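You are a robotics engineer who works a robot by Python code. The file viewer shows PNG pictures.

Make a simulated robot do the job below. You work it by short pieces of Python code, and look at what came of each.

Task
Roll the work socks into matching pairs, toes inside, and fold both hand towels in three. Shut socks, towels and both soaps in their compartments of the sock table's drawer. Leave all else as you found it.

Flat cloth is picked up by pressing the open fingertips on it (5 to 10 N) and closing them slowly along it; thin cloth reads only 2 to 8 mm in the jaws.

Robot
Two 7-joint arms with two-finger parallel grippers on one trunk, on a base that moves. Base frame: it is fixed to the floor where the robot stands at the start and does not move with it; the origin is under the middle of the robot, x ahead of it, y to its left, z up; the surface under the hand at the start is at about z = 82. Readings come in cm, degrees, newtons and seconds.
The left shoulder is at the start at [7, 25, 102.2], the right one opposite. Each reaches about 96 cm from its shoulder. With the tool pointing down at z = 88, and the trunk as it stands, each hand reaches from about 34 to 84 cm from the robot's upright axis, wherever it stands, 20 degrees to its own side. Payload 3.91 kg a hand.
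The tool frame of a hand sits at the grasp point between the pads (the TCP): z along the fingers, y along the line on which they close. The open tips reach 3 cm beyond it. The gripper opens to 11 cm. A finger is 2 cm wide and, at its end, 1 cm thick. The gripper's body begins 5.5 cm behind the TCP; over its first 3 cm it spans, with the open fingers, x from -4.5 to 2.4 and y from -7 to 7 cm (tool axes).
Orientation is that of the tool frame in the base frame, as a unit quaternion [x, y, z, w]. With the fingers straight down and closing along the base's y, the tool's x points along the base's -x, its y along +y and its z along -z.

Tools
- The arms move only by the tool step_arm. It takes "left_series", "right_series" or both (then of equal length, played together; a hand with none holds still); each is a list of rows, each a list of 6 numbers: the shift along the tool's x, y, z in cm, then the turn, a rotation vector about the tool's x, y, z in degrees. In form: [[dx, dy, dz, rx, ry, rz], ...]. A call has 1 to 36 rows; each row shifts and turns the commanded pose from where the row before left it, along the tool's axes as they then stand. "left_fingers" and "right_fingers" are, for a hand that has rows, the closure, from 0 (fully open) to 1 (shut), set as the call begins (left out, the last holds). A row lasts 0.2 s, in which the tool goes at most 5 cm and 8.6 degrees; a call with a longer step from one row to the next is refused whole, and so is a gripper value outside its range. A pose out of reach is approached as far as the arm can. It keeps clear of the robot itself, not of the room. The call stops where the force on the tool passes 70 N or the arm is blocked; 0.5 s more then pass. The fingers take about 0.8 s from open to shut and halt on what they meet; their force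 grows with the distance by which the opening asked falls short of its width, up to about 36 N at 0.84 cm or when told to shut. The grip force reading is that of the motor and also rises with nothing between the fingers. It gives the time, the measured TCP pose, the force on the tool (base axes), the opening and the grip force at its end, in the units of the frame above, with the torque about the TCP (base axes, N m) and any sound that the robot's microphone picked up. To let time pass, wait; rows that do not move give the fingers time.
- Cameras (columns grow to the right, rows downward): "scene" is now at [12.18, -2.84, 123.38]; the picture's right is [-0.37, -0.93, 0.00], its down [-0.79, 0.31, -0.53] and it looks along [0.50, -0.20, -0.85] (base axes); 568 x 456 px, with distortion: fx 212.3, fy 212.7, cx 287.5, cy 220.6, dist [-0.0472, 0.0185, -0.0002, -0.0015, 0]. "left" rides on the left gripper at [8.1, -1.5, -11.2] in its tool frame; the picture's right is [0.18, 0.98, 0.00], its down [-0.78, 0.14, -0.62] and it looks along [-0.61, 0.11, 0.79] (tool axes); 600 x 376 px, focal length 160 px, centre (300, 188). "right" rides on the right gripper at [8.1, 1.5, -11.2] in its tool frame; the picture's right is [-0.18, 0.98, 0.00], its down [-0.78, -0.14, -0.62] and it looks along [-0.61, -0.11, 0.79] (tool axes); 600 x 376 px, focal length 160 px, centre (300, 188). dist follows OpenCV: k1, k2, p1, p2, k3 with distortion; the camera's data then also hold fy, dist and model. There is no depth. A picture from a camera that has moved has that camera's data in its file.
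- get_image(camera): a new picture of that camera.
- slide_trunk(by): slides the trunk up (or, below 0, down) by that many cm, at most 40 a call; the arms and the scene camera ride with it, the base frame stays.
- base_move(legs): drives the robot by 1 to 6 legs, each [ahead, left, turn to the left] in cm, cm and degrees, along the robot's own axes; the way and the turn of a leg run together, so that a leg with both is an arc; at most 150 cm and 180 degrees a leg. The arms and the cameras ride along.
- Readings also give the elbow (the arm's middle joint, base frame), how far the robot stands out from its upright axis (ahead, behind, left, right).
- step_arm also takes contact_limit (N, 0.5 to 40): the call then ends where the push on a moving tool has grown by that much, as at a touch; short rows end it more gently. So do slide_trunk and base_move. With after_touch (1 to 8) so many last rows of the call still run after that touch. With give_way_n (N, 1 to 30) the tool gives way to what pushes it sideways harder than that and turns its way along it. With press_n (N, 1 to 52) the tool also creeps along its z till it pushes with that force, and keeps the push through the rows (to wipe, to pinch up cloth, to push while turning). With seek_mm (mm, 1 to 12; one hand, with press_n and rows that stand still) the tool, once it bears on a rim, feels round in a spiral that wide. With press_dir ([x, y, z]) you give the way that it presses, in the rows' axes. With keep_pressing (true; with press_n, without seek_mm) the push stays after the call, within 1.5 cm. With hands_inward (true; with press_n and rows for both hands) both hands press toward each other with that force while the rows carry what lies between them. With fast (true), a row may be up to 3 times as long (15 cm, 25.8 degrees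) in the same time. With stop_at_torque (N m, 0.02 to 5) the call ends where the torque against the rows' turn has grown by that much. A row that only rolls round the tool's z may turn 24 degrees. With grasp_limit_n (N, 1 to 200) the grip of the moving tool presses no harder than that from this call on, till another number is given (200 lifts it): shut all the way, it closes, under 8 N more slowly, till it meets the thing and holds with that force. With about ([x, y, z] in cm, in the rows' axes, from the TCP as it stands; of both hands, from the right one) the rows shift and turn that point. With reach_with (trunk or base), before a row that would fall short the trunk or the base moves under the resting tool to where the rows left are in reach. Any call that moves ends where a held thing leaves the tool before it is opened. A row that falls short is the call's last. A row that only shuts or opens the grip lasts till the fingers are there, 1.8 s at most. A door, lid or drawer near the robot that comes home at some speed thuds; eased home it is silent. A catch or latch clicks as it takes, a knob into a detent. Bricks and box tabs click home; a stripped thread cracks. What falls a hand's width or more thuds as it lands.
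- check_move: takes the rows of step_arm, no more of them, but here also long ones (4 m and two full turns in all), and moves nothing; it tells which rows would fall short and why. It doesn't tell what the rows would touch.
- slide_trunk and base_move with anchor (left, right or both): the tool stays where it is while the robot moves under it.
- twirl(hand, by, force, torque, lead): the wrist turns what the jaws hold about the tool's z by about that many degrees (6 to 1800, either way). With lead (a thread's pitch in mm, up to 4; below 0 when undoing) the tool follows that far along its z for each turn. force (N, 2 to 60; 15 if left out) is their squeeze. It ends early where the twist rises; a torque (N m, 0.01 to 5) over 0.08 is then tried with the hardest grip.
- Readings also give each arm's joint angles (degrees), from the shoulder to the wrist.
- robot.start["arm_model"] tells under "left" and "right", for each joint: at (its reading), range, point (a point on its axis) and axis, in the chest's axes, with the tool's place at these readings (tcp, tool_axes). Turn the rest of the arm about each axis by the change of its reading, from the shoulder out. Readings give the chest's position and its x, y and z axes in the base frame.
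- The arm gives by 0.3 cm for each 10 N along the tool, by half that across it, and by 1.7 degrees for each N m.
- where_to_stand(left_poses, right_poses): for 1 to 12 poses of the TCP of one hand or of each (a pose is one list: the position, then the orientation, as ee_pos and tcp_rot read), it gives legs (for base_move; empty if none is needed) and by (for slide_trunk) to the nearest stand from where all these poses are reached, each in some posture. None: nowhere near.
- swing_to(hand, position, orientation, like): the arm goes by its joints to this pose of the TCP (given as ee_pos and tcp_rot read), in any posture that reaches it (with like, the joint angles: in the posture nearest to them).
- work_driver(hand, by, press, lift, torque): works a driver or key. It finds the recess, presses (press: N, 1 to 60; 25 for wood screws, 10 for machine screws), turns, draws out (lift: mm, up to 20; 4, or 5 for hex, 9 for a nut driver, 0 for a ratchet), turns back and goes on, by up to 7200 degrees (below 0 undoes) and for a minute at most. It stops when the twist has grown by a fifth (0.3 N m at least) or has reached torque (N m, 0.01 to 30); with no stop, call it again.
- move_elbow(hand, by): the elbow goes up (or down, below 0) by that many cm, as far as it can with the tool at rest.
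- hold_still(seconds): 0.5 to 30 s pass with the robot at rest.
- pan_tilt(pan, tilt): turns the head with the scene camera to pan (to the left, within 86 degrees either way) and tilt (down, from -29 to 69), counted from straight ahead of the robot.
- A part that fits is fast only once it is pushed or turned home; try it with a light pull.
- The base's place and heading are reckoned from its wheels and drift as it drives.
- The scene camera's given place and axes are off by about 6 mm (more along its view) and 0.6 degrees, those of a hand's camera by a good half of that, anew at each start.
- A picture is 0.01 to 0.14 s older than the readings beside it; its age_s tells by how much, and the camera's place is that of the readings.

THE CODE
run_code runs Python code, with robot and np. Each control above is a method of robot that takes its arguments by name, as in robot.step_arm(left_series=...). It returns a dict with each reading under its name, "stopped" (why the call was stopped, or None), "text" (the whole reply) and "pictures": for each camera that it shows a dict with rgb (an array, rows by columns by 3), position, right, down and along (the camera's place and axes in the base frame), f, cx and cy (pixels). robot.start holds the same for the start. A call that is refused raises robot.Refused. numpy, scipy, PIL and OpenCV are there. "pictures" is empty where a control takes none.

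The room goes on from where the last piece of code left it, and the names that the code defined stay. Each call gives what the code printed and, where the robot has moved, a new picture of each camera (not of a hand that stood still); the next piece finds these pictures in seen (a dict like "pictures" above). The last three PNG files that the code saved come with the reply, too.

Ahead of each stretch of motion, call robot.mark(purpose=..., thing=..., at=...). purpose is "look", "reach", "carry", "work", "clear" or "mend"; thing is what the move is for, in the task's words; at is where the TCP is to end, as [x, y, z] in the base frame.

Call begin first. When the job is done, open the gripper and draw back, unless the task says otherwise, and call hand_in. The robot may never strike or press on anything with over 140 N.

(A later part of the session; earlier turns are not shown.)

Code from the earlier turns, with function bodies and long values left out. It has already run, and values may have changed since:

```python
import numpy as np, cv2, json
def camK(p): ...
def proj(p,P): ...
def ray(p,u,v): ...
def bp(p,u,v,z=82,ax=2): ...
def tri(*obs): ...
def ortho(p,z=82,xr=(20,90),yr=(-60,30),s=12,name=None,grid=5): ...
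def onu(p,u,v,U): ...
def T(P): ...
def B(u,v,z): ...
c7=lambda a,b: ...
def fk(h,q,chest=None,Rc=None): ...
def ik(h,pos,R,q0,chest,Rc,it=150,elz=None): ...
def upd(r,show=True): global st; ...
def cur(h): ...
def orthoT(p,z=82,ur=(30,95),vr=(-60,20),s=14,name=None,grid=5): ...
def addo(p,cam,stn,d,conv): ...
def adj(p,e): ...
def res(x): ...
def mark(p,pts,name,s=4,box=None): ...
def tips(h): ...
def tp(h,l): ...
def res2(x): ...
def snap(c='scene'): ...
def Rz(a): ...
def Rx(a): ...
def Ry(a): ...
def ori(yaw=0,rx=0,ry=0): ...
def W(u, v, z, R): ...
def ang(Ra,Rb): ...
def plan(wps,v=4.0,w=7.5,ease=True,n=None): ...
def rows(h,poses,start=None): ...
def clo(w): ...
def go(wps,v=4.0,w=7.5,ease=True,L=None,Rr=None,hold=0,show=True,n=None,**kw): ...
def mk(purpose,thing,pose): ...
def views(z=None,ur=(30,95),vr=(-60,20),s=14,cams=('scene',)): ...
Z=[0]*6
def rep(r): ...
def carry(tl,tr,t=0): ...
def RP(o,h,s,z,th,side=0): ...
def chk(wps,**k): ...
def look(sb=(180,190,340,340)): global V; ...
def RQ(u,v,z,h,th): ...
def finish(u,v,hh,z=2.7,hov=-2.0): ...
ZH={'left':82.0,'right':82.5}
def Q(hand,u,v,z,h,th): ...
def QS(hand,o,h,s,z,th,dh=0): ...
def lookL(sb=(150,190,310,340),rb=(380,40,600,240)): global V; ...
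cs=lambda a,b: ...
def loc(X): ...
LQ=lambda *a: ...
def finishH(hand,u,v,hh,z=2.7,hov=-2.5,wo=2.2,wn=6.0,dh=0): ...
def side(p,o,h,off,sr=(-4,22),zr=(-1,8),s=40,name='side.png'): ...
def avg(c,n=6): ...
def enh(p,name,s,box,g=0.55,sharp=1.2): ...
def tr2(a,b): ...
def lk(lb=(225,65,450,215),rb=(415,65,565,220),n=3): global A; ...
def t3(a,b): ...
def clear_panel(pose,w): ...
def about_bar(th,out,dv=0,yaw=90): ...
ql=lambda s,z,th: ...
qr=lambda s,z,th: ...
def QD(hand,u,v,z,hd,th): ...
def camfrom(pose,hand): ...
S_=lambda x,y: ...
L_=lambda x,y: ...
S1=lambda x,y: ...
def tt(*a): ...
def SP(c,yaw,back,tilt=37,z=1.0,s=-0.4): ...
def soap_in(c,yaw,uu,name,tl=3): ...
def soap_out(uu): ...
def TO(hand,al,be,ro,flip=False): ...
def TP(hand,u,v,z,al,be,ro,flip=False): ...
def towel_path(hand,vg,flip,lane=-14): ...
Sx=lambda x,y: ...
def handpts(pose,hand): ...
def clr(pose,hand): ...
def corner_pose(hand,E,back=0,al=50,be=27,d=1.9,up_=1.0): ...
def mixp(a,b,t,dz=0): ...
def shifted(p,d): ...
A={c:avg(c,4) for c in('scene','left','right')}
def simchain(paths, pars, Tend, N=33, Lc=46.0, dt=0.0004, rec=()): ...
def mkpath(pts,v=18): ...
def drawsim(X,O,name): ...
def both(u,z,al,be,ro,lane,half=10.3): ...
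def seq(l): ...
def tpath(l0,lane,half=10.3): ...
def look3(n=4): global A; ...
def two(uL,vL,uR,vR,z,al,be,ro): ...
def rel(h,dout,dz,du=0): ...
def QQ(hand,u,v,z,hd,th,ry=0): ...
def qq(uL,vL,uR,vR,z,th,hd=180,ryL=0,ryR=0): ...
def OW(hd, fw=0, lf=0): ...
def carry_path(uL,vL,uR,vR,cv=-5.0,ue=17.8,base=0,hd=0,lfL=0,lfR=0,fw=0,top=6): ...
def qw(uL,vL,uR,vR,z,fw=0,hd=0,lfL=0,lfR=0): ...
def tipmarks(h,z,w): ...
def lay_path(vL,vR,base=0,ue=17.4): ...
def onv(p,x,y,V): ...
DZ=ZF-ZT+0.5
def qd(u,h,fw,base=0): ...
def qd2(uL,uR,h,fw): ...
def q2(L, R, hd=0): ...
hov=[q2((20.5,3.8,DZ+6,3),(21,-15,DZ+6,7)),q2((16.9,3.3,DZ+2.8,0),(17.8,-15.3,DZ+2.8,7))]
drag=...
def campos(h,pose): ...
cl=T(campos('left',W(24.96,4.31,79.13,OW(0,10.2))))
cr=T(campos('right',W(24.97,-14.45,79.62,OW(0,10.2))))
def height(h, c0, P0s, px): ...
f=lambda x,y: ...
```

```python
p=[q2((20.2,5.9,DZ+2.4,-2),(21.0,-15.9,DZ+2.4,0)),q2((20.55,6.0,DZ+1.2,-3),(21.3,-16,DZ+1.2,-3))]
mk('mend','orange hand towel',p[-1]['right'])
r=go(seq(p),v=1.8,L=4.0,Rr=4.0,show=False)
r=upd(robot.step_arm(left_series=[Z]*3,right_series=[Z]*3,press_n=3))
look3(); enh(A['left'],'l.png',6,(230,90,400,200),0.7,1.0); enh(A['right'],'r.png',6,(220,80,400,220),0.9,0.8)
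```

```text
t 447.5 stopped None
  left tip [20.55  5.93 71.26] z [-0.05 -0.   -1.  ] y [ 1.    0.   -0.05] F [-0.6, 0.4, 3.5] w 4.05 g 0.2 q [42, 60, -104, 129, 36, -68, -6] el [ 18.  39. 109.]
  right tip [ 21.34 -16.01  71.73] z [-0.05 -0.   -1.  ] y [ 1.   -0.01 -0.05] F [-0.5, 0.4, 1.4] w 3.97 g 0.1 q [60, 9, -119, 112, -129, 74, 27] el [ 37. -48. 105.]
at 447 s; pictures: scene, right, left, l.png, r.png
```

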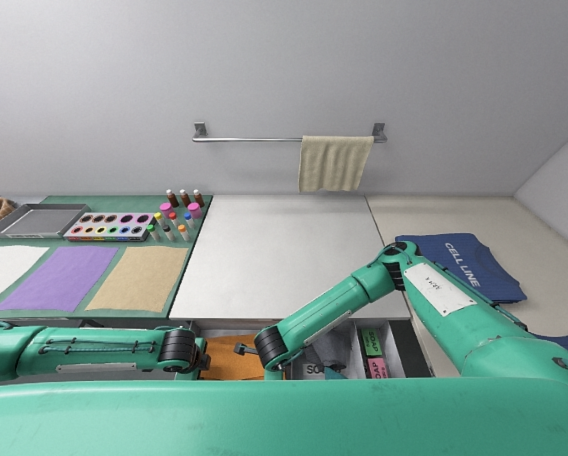

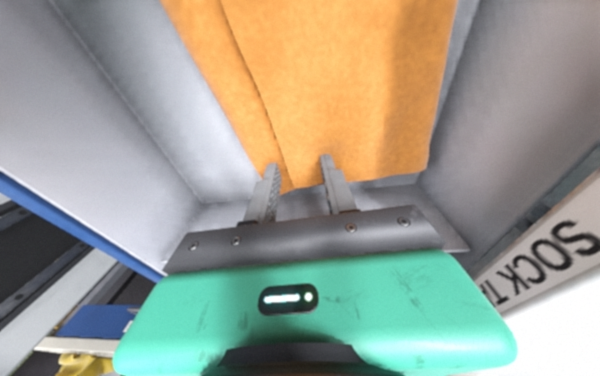

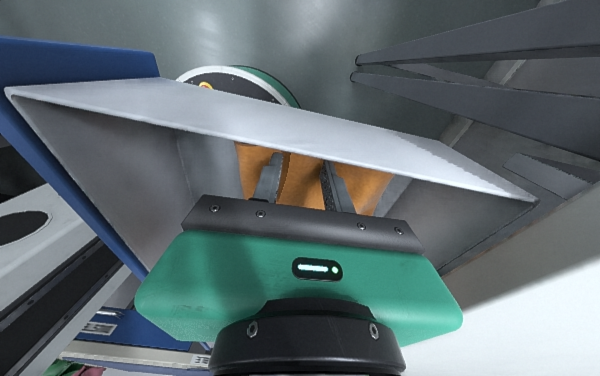

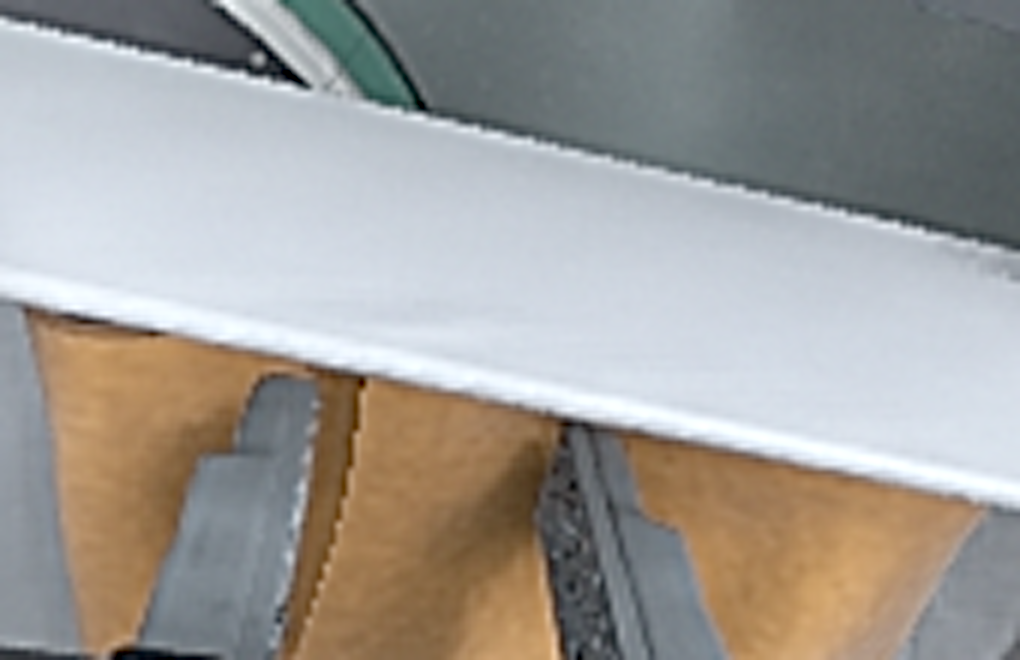

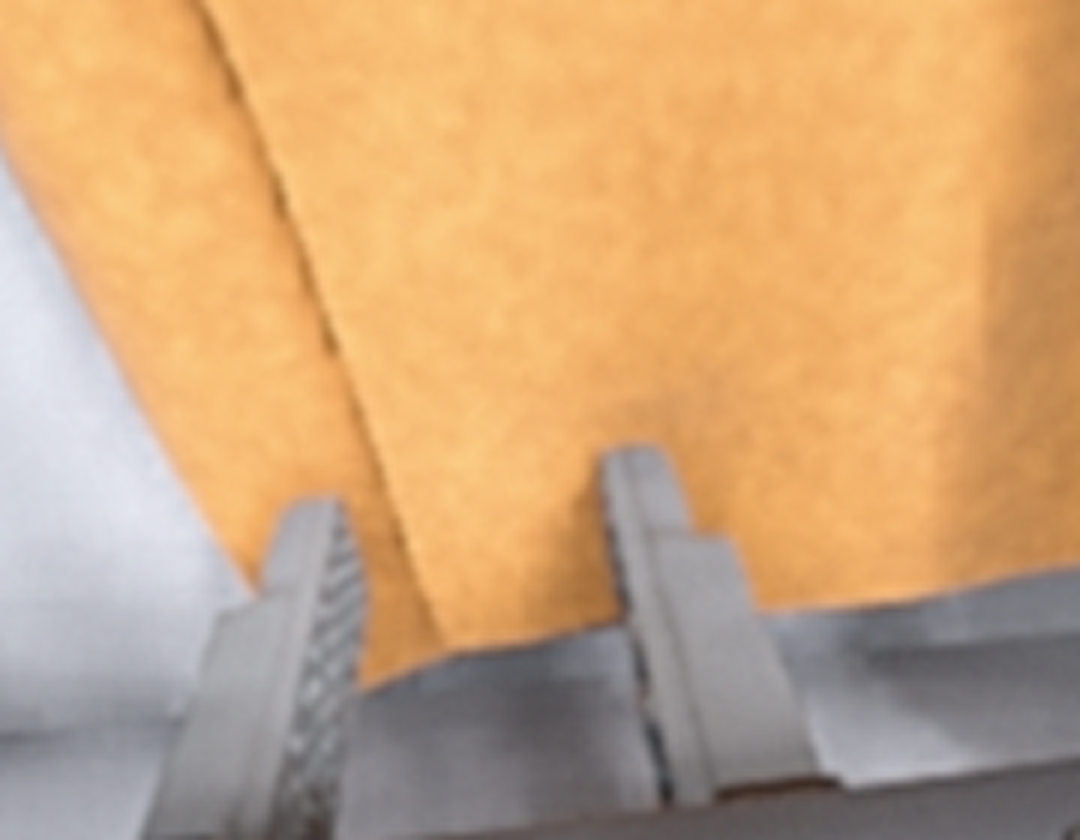

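```python
p=[q2((20.6,5.95,DZ+0.95,2.5),(21.4,-16,DZ+0.9,2.5))]
r=go(seq(p),n=1)
r=upd(robot.step_arm(left_series=[Z]*6,right_series=[Z]*6,left_fingers=1,right_fingers=1,grasp_limit_n=14))
look3(); enh(A['left'],'l.png',6,(230,90,400,220),0.7,1.0); enh(A['right'],'r.png',6,(220,80,400,220),0.9,0.8)
```

```text
t 448.1 stopped None
  left tip [20.64  5.93 71.02] z [ 0.05 -0.   -1.  ] y [1.   0.   0.05] F [-0.3, -0.2, 4.3] w 4.05 g 0.1 q [39, 60, -104, 130, 26, -69, -2] el [ 17.  40. 108.]
  right tip [ 21.37 -15.99  71.51] z [ 0.04  0.01 -1.  ] y [1.   0.   0.04] F [-0.2, 0.4, 2.3] w 3.99 g 0.1 q [60, 8, -120, 114, -135, 76, 31] el [ 37. -48. 104.]
t 451.1 stopped None
  left tip [20.63  5.88 71.13] z [ 0.05  0.   -1.  ] y [ 1.   -0.    0.05] F [1.0, -0.4, 5.8] w 1.33 g 12.2 q [39, 60, -104, 131, 26, -69, -2] el [ 17.  40. 108.]
  right tip [ 21.35 -15.98  71.5 ] z [ 0.04  0.   -1.  ] y [1.   0.   0.04] F [0.1, 1.4, 4.1] w 1.04 g 15.2 q [60, 7, -120, 114, -135, 77, 31] el [ 37. -48. 104.]
at 451 s; pictures: scene, right, left, l.png, r.png
```

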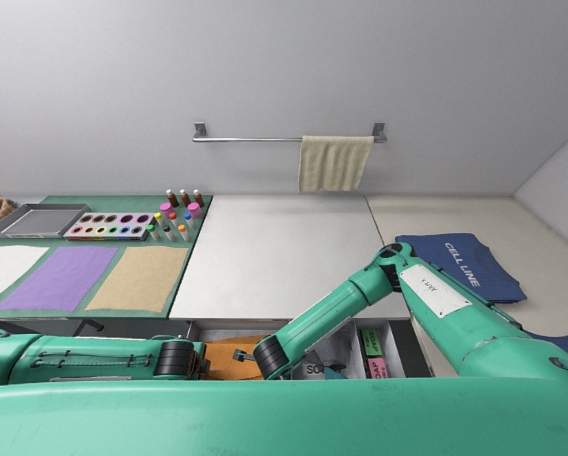

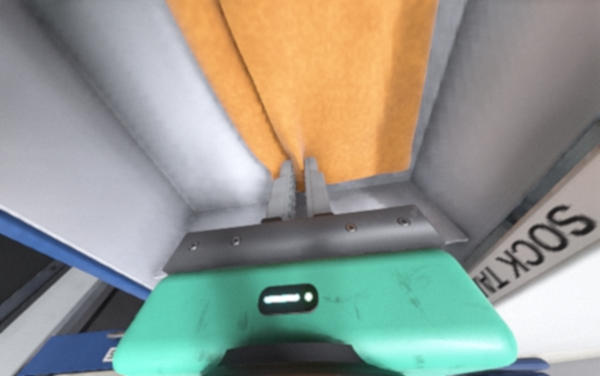

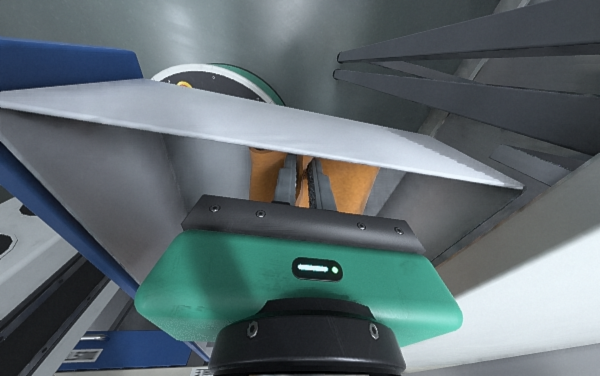

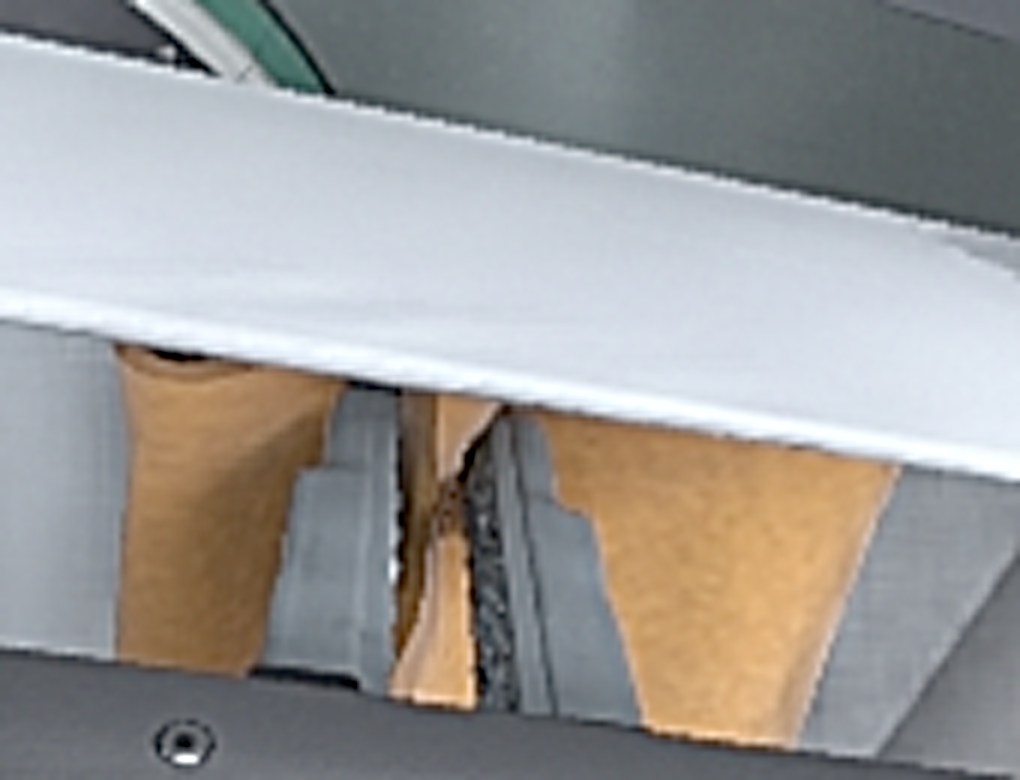

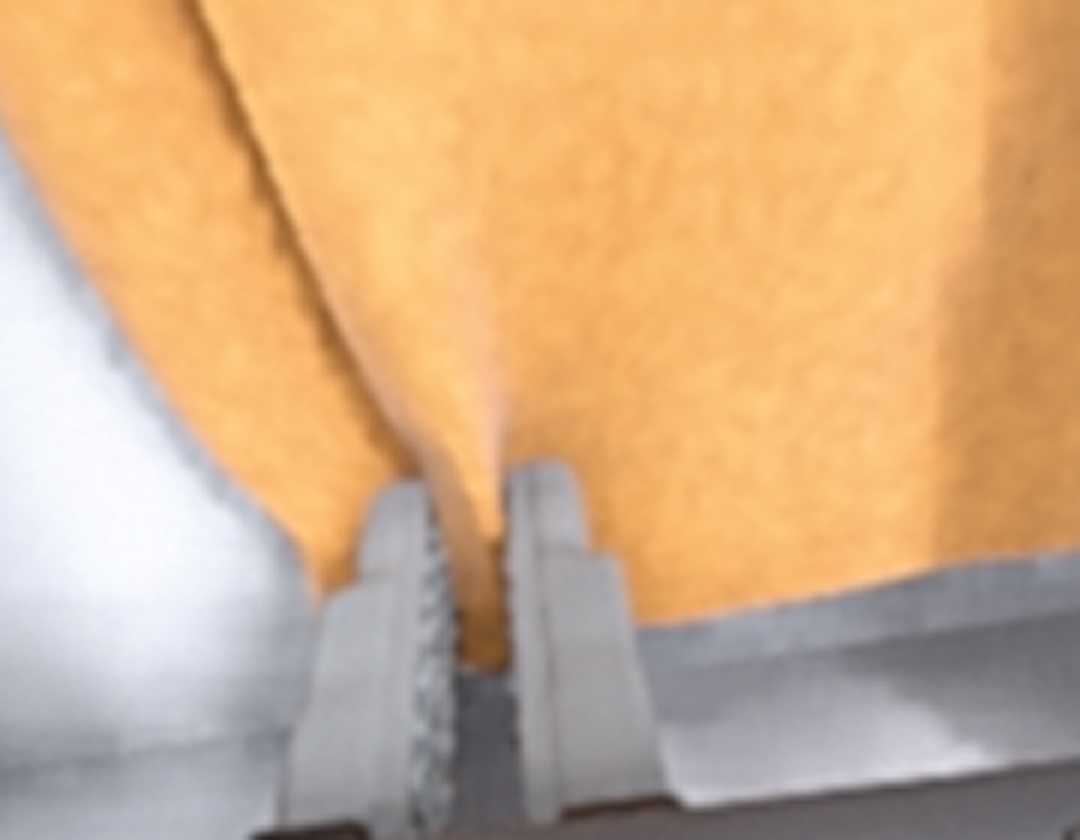

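```python
p=[q2((19.4,5.95,DZ+1.42,-7),(20.0,-16,DZ+1.38,-7))]
r=go(seq(p),n=2,hold=1,L=4.2,Rr=4.2)
look3(); enh(A['left'],'l.png',6,(230,90,400,220),0.7,1.0); enh(A['right'],'r.png',6,(220,80,400,220),0.9,0.8)
```

```text
t 452.0 stopped None
  left tip [19.48  6.01 71.41] z [-0.12 -0.01 -0.99] y [ 0.99  0.   -0.12] F [0.7, -0.1, 3.5] w 4.24 g 0.5 q [42, 60, -103, 129, 40, -69, -8] el [ 17.  40. 109.]
  right tip [ 20.03 -16.06  71.84] z [-0.12  0.   -0.99] y [ 0.99  0.   -0.12] F [0.5, 0.5, 2.0] w 4.16 g 0.3 q [60, 9, -118, 112, -125, 73, 24] el [ 37. -49. 104.]
at 452 s; pictures: scene, right, left, l.png, r.png
```

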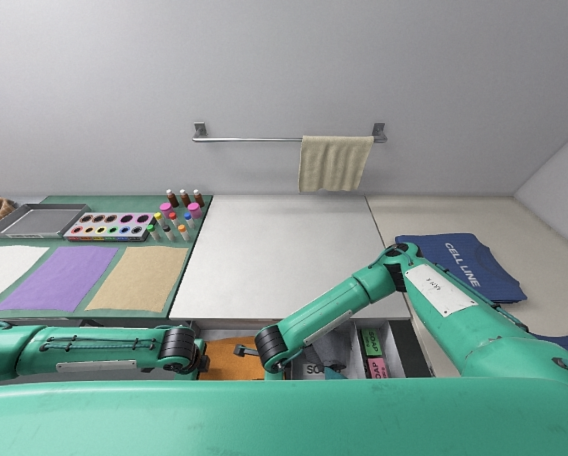

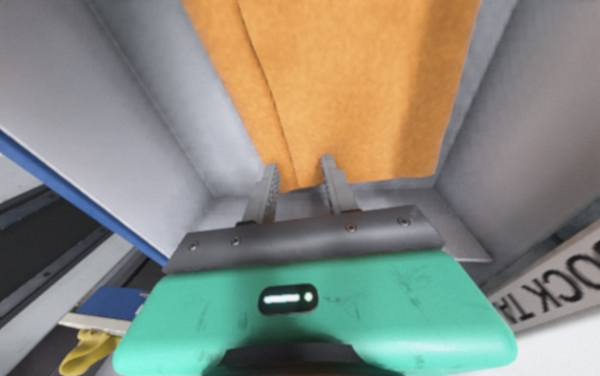

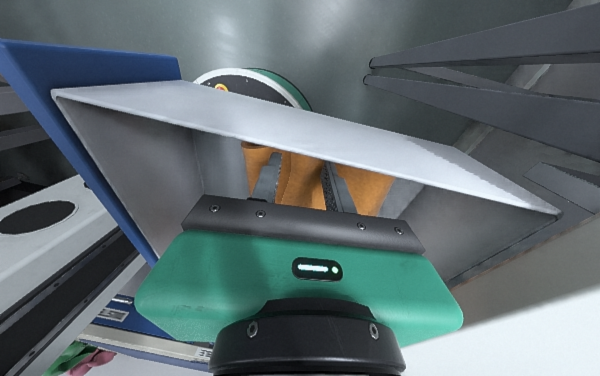

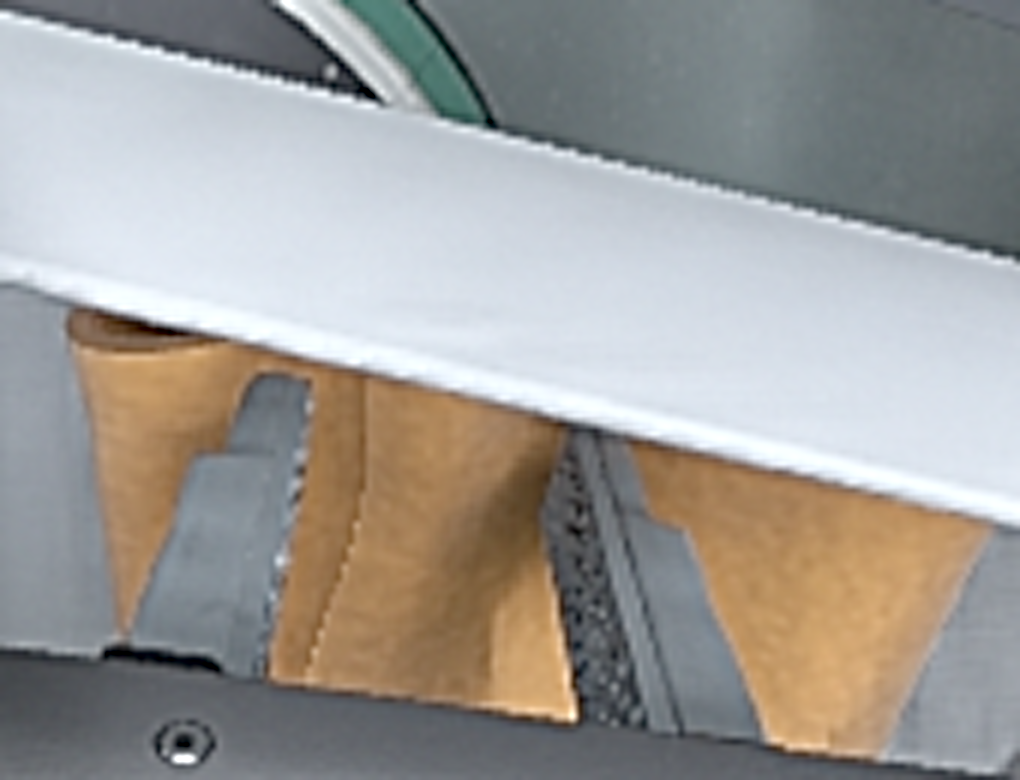

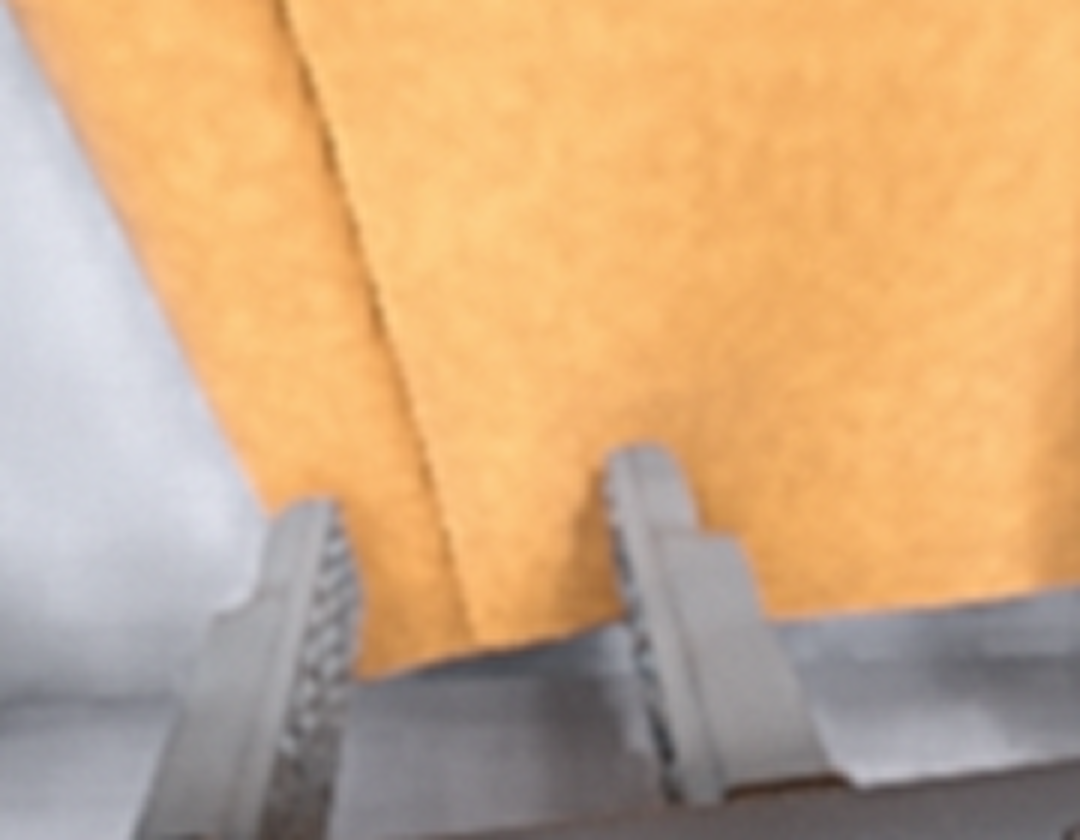

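```python
f=lambda x,y:(230+x/6-.5,90+y/6-.5)
for nm,q,z in(('crease',f(68,325),71.0),('crease',f(95,470),71.0),('crease',f(120,635),71.0),('B',f(365,400),71.7),('B',f(355,550),71.7),('B',f(305,680),71.7)):
    print(nm,T(bp(A['left'],*q,z)).round(1))
f=lambda x,y:(220+x/6-.5,80+y/6-.5)
for nm,q,z in(('crease',f(8,3),71.4),('crease',f(170,330),71.4),('crease',f(268,510),71.4),('corner',f(362,680),71.4),('B',f(285,3),72),('B',f(385,330),72),('B',f(470,635),72)):
    print(nm,T(bp(A['right'],*q,z)).round(1))
```

```text
crease [13.2  6.6 71. ]
crease [13.6  3.9 71. ]
crease [14.  -0.1 71. ]
B [18.4  6.8 71.7]
B [18.6  3.9 71.7]
B [18.1  0.4 71.7]
crease [15.2 -8.  71.4]
crease [ 15.7 -12.3  71.4]
crease [ 16.3 -15.5  71.4]
corner [ 16.9 -19.4  71.4]
B [18.9 -8.6 72. ]
B [ 19.2 -12.5  72. ]
B [ 19.4 -18.   72. ]
at 452 s; pictures: none, as the robot has not moved
```

```python
p=[q2((18.6,5.2,DZ+2.7,-4),(19.2,-15.7,DZ+2.7,-1)),q2((16.7,3.7,DZ+2.3,0),(17.6,-15.1,DZ+2.2,7)),q2((16.45,3.5,DZ+1.0,0),(17.45,-15.0,DZ+0.8,8))]
mk('mend','orange hand towel',p[-1]['right'])
r=go(seq(p),v=1.8,L=3.5,Rr=3.5,show=False)
r=upd(robot.step_arm(left_series=[Z]*3,right_series=[Z]*3,press_n=7))
r=upd(robot.step_arm(left_series=[Z]*5,right_series=[Z]*5,left_fingers=1,right_fingers=1,grasp_limit_n=15,press_n=7))
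look3(); enh(A['left'],'l.png',6,(230,90,400,220),0.7,1.0); enh(A['right'],'r.png',6,(220,80,400,220),0.9,0.8)
```

```text
t 454.5 stopped None
  left tip [16.33  3.48 71.04] z [-0.01  0.   -1.  ] y [ 1.    0.   -0.01] F [-0.8, 0.1, 5.8] w 3.46 g 0.0 q [36, 56, -105, 132, 24, -74, 2] el [ 17.  38. 106.]
  right tip [ 17.49 -14.97  71.06] z [ 0.14 -0.01 -0.99] y [ 0.99 -0.    0.14] F [-0.3, -0.2, 3.5] w 3.46 g 0.1 q [56, 2, -124, 115, -143, 84, 39] el [ 35. -44. 102.]
t 457.6 stopped None
  left tip [16.34  3.46 71.02] z [-0.    0.01 -1.  ] y [ 1.  0. -0.] F [1.0, 0.4, 7.3] w 0.44 g 15.1 q [36, 56, -105, 132, 24, -74, 2] el [ 17.  38. 105.]
  right tip [ 17.5  -14.97  71.04] z [ 0.14 -0.01 -0.99] y [0.99 0.   0.14] F [-1.0, 0.5, 7.1] w 0.78 g 14.6 q [56, 2, -124, 115, -143, 84, 39] el [ 35. -44. 102.]
at 458 s; pictures: scene, right, left, l.png, r.png
```

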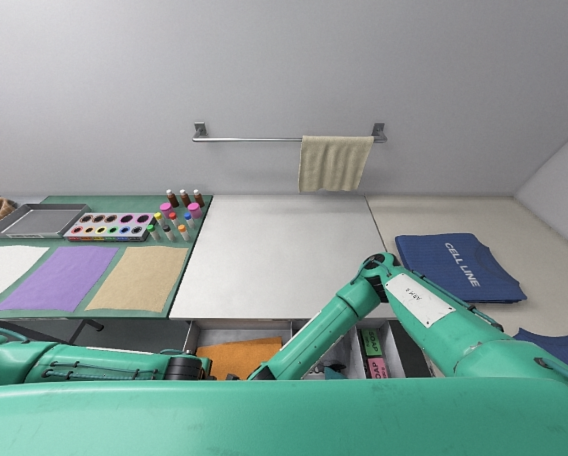

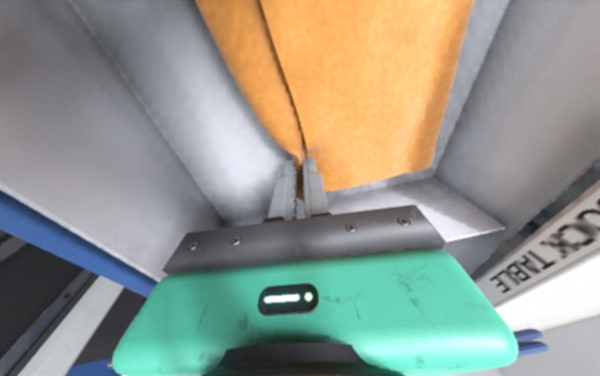

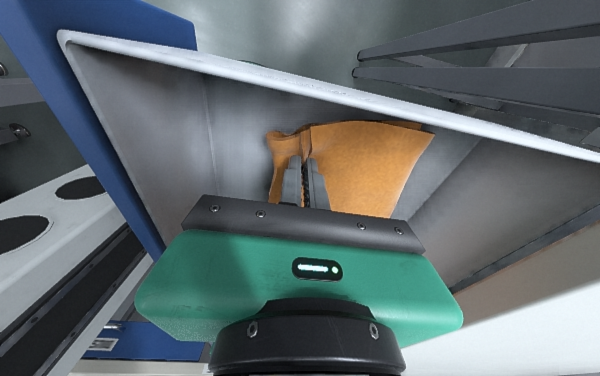

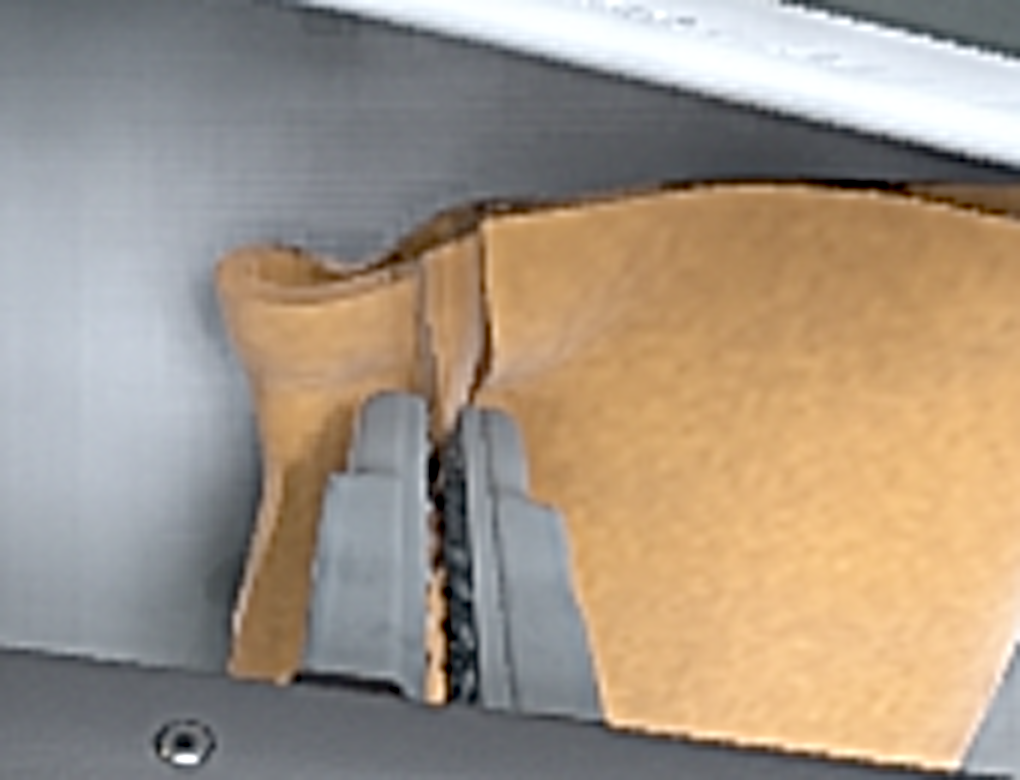

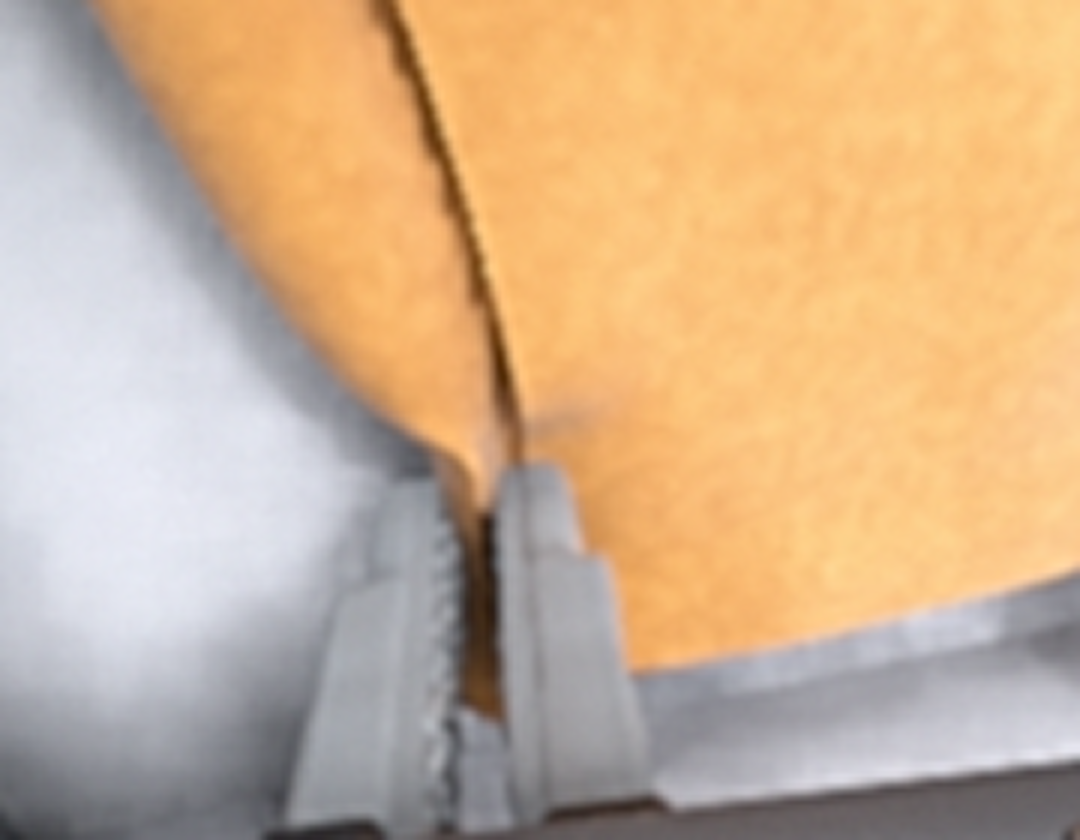

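```python
drag=[q2((17.0,3.4,DZ+6,-10),(17.8,-15.0,DZ+6,-6)),q2((20,3.4,DZ+14,-20),(20.3,-15.0,DZ+14,-18)),q2((27,3,9,-18),(27,-15.4,9,-18)),q2((42,0.5,9,-20),(42,-17.9,9,-20))]
drag2=[q2((56,-3,6.5,-18),(56,-21.4,6.5,-18)),q2((65,-4,3,-12),(65,-22.4,3,-12))]
c=chk(seq(drag+drag2),v=3.5)
mk('mend','orange hand towel',drag[-1]['right'])
r=go(seq(drag),v=2.6,L=0,Rr=0,grasp_limit_n=30)
look3(); enh(A['scene'],'s.png',5,(160,240,360,390),0.7,0.8)
```

```text
21 rows: every row is in reach
t 461.6 stopped None
  left tip [42.12  0.55 90.61] z [-0.35 -0.   -0.94] y [ 0.94 -0.   -0.35] F [-0.1, 0.0, 0.2] w 0.36 g 36.0 q [69, 45, -84, 108, 91, -95, -27] el [ 31.  33. 115.]
  right tip [ 41.94 -18.06  91.23] z [-0.34  0.   -0.94] y [ 0.94 -0.   -0.34] F [-0.4, 0.1, 0.0] w 0.51 g 29.8 q [77, 17, -93, 96, -84, 88, -11] el [ 41. -54. 116.]
at 462 s; pictures: scene, right, left, s.png
```

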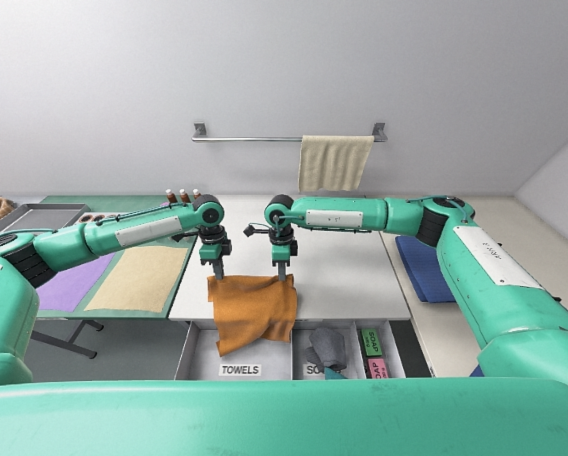

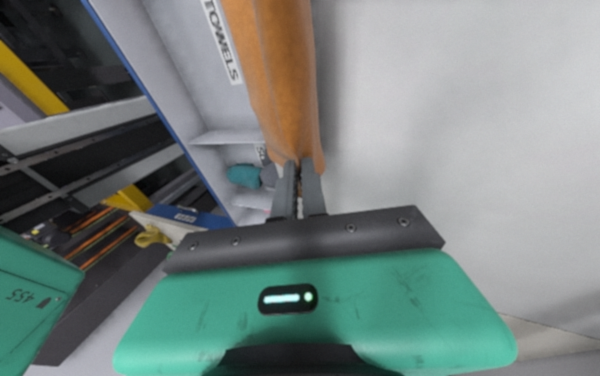

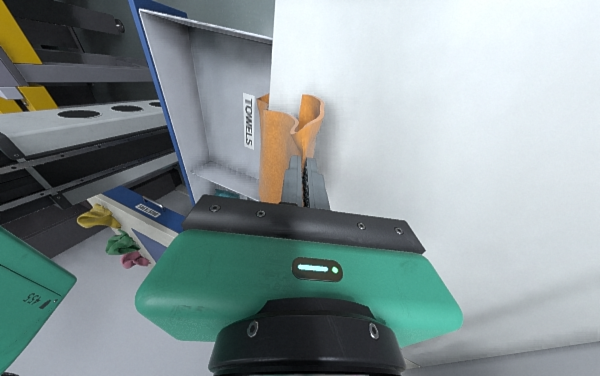

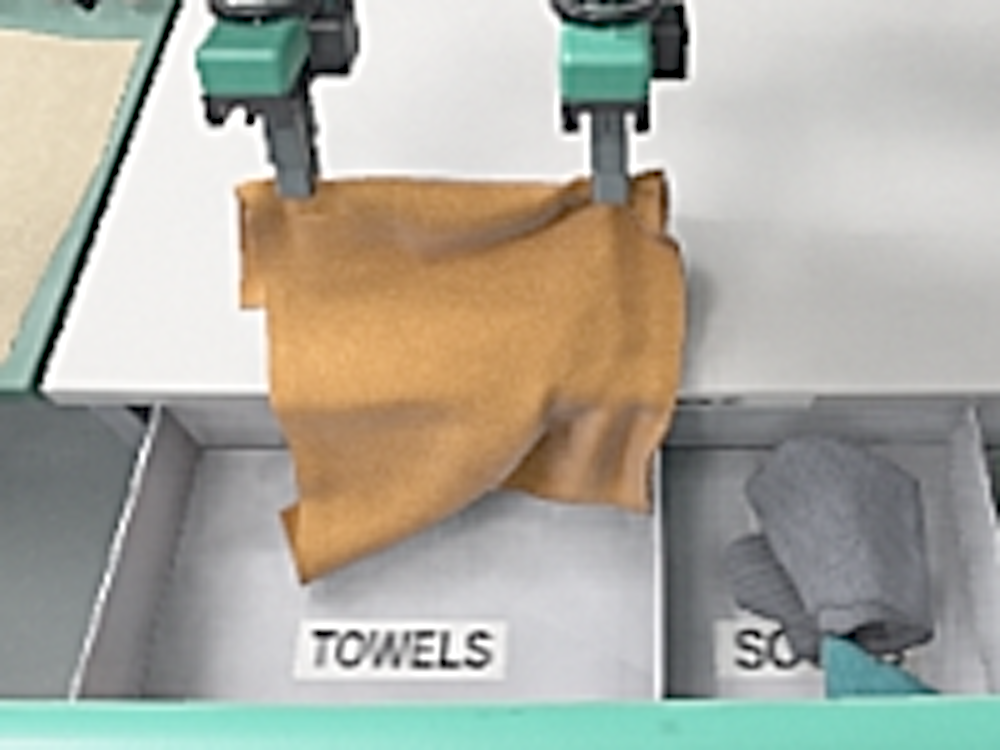

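```python
drag2=[q2((57,-3.3,6.5,-15),(54.5,-21.5,6.5,-15)),q2((69,-4.5,3,-5),(65.5,-22.7,3,-5))]
c=chk(seq(drag2),v=3)
mk('mend','orange hand towel',drag2[-1]['right'])
r=go(seq(drag2),v=2.4)
look3(); enh(A['scene'],'s.png',5,(180,200,380,350),0.7,0.8)
```

```text
11 rows: every row is in reach
t 465.4 stopped None
  left tip [69.01 -4.4  85.04] z [-0.09  0.   -1.  ] y [ 1.    0.   -0.09] F [-0.4, 0.2, -0.2] w 0.36 g 35.7 q [73, 17, -85, 54, 80, -84, -53] el [ 40.  16. 114.]
  right tip [ 65.56 -22.82  85.3 ] z [-0.09  0.   -1.  ] y [ 1.   -0.01 -0.09] F [-0.4, 0.7, 0.2] w 0.49 g 29.4 q [77, 9, -94, 56, -94, 81, -42] el [ 42. -49. 116.]
at 465 s; pictures: scene, right, left, s.png
```

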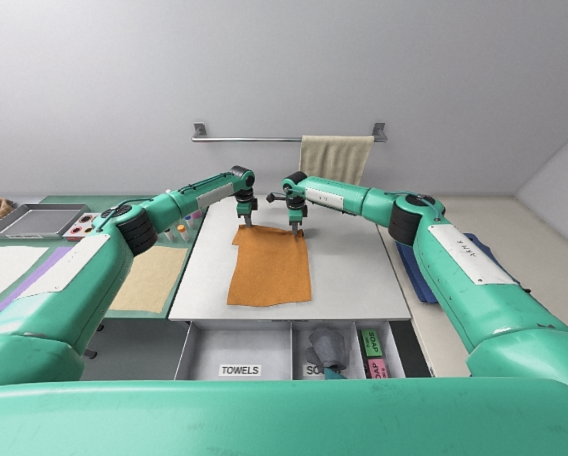

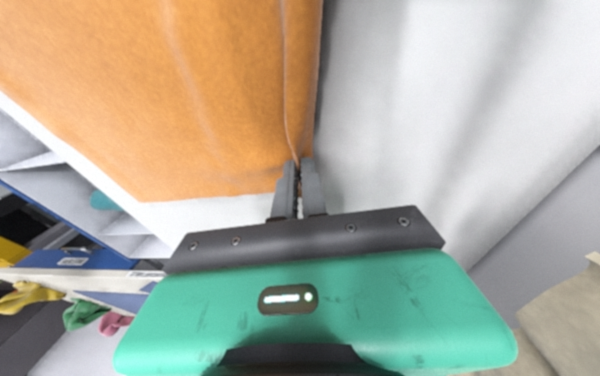

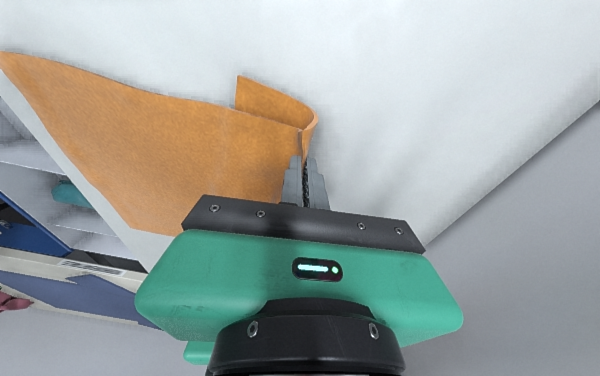

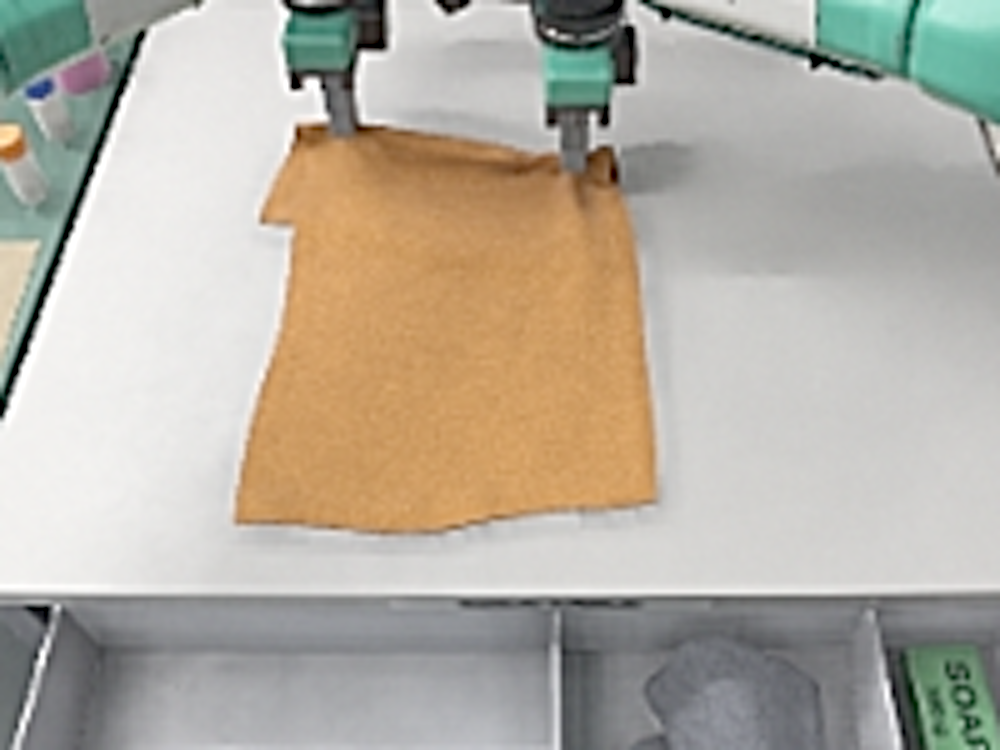

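```python
f=lambda x,y:(180+x/5-.5,200+y/5-.5)
cs=[T(bp(A['scene'],*f(*q),82.1)).round(1) for q in((236,522),(270,523),(400,533),(620,503),(657,499))]; print(cs)
print(T(bp(A['right'],140,202,82.8)).round(1))
uL,uR=cs[1][0]-0.5+2.5,cs[3][0]-0.3+2.5; vL,vR=cs[0][1]-2.2,cs[4][1]+2.2
mk('clear','orange hand towel',cur('right'))
p=[q2((68.5,-4.4,4.2,-5),(65,-22.7,4.2,-5))]
r=go(seq(p),n=2,L=3.5,Rr=3.5,grasp_limit_n=200,show=False)
p=[q2((63,-4,7,-4),(60.5,-23.3,7,-4)),q2((48,vL,5.5,0),(48,vR,5.5,0)),q2((uL,vL,2.0,0),(uR,vR,2.0,0))]
mk('reach','orange hand towel',p[-1]['right'])
r=go(seq(p),v=4)
look3(); mark(A['left'],tipmarks('left',82.35,3.5),'l.png',5,(200,80,420,230)); mark(A['right'],tipmarks('right',82.8,3.5),'r.png',5,(200,80,420,230))
```

```text
[array([37.6, -0.7, 82.1]), array([37.6, -2.9, 82.1]), array([ 36.9, -11.2,  82.1]), array([ 38.7, -25.3,  82.1]), array([ 38.9, -27.7,  82.1])]
[ 38.5 -27.3  82.8]
t 469.4 stopped None
  left tip [39.62 -2.91 83.96] z [ 0.   -0.01 -1.  ] y [ 1. -0.  0.] F [-0.2, 0.4, 0.1] w 3.48 g 0.1 q [63, 45, -91, 120, 63, -82, -12] el [ 30.  33. 112.]
  right tip [ 40.9  -25.43  84.41] z [ 0. -0. -1.] y [ 1. -0.  0.] F [-0.2, 0.4, 0.3] w 3.5 g 0.0 q [74, 28, -102, 113, -112, 78, -1] el [ 37. -61. 115.]
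at 469 s; pictures: scene, right, left, l.png, r.png
```

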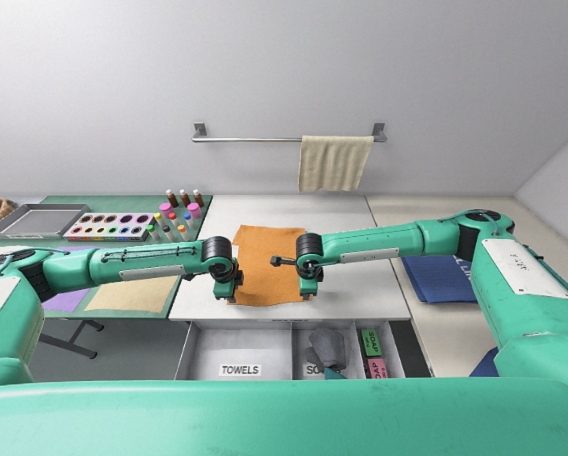

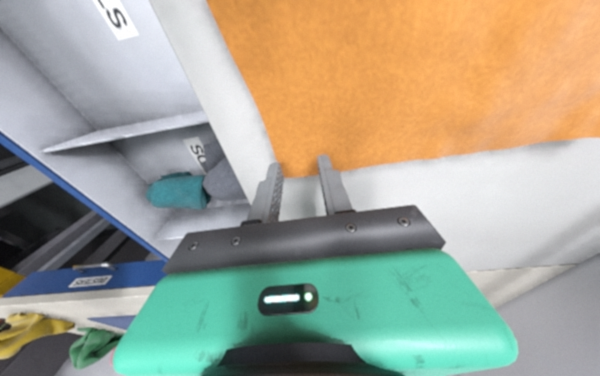

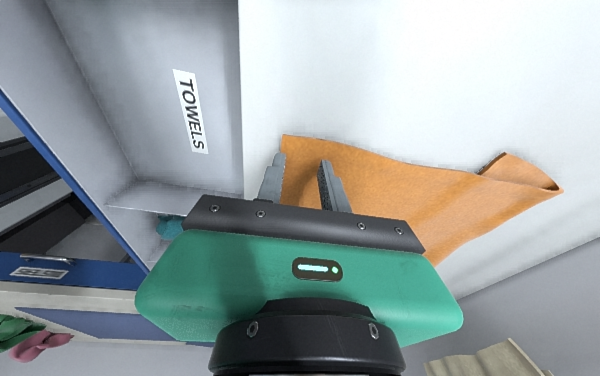

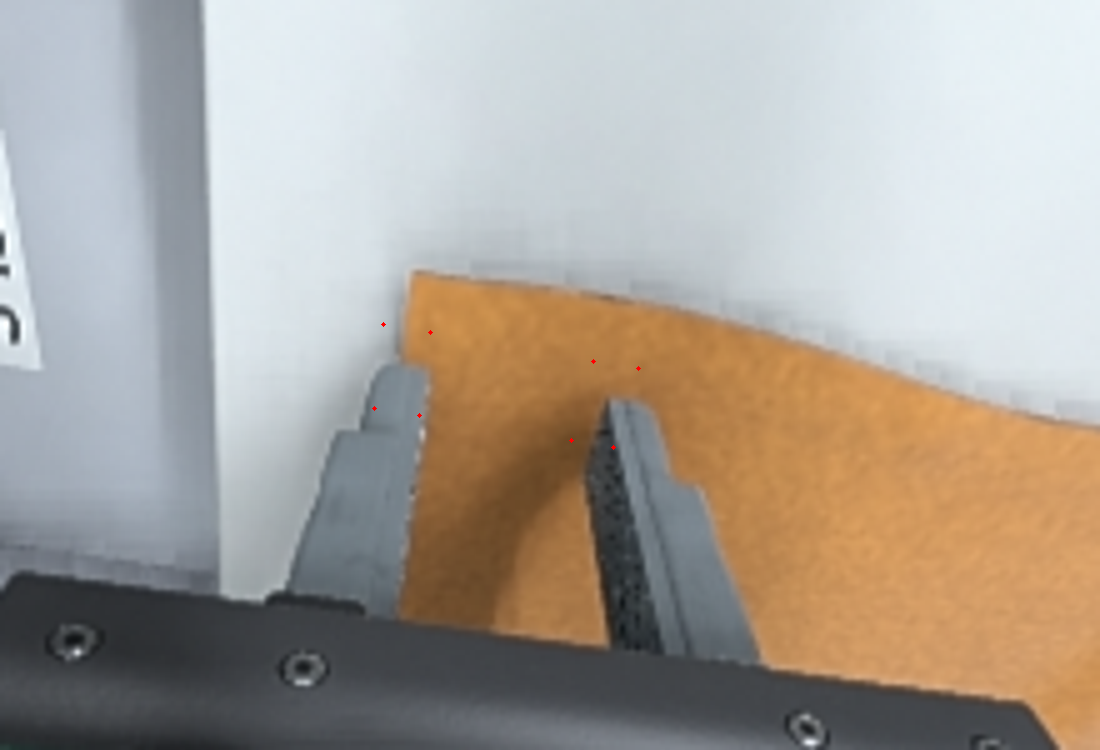

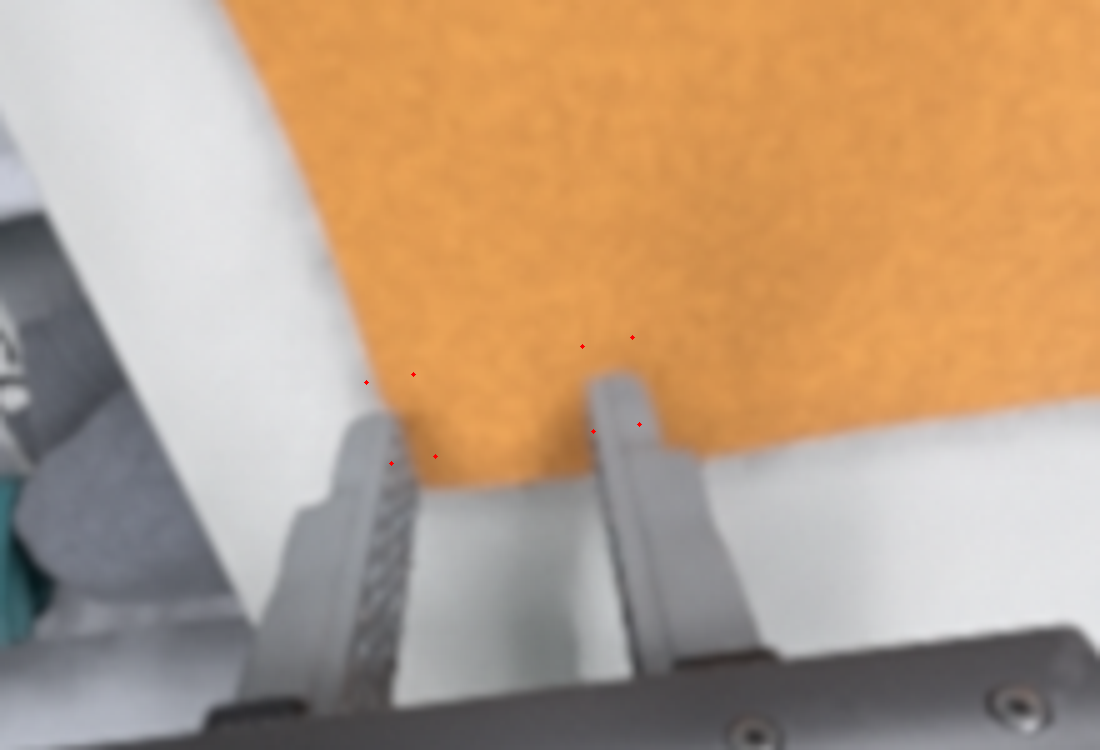

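```python
def qs(u,h,fw,lane=-14.2,hs=11.35,du=0): return q2((u+du/2,lane+hs,h,fw),(u-du/2,lane-hs,h,fw))
hang=[qs(42,8,3,du=-1),qs(50,22,12,du=-0.4),qs(61,36,22),qs(72,43,28)]
lay=[qs(72.5,41,28),qs(68,38,24),qs(55,25.5,14),qs(41.8,12.6,4)]
fold=[qs(41.5,9.8,0),qs(45.5,7.3,-15),qs(48.8,2.3,-30),qs(55.5,3,-22)]
p=[q2((39.75,-2.8,0.55,0),(41.0,-25.35,0.55,0))]
c=chk(seq(p+hang+lay+fold),v=4.8,w=8.4)
mk('reach','orange hand towel',p[-1]['right'])
r=go(seq(p),n=2,show=False)
r=upd(robot.step_arm(left_series=[Z]*3,right_series=[Z]*3,press_n=7),False)
r=upd(robot.step_arm(left_series=[Z]*4,right_series=[Z]*4,left_fingers=1,right_fingers=1,grasp_limit_n=14,press_n=7))
look3(); enh(A['left'],'l.png',5,(200,80,420,230),0.7,0.8); enh(A['right'],'r.png',5,(200,80,420,230),0.9,0.8)
```

```text
34 rows: every row is in reach
t 474.3 stopped None
  left tip [39.78 -2.8  82.25] z [ 0. -0. -1.] y [1. 0. 0.] F [-0.9, 0.6, 6.9] w 0.47 g 14.2 q [62, 44, -92, 119, 61, -82, -12] el [ 30.  32. 111.]
  right tip [ 41.11 -25.31  82.71] z [ 0.  0. -1.] y [1. 0. 0.] F [0.2, -0.6, 6.9] w 0.47 g 12.4 q [72, 28, -103, 111, -113, 77, -2] el [ 37. -61. 114.]
at 474 s; pictures: scene, right, left, l.png, r.png
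```

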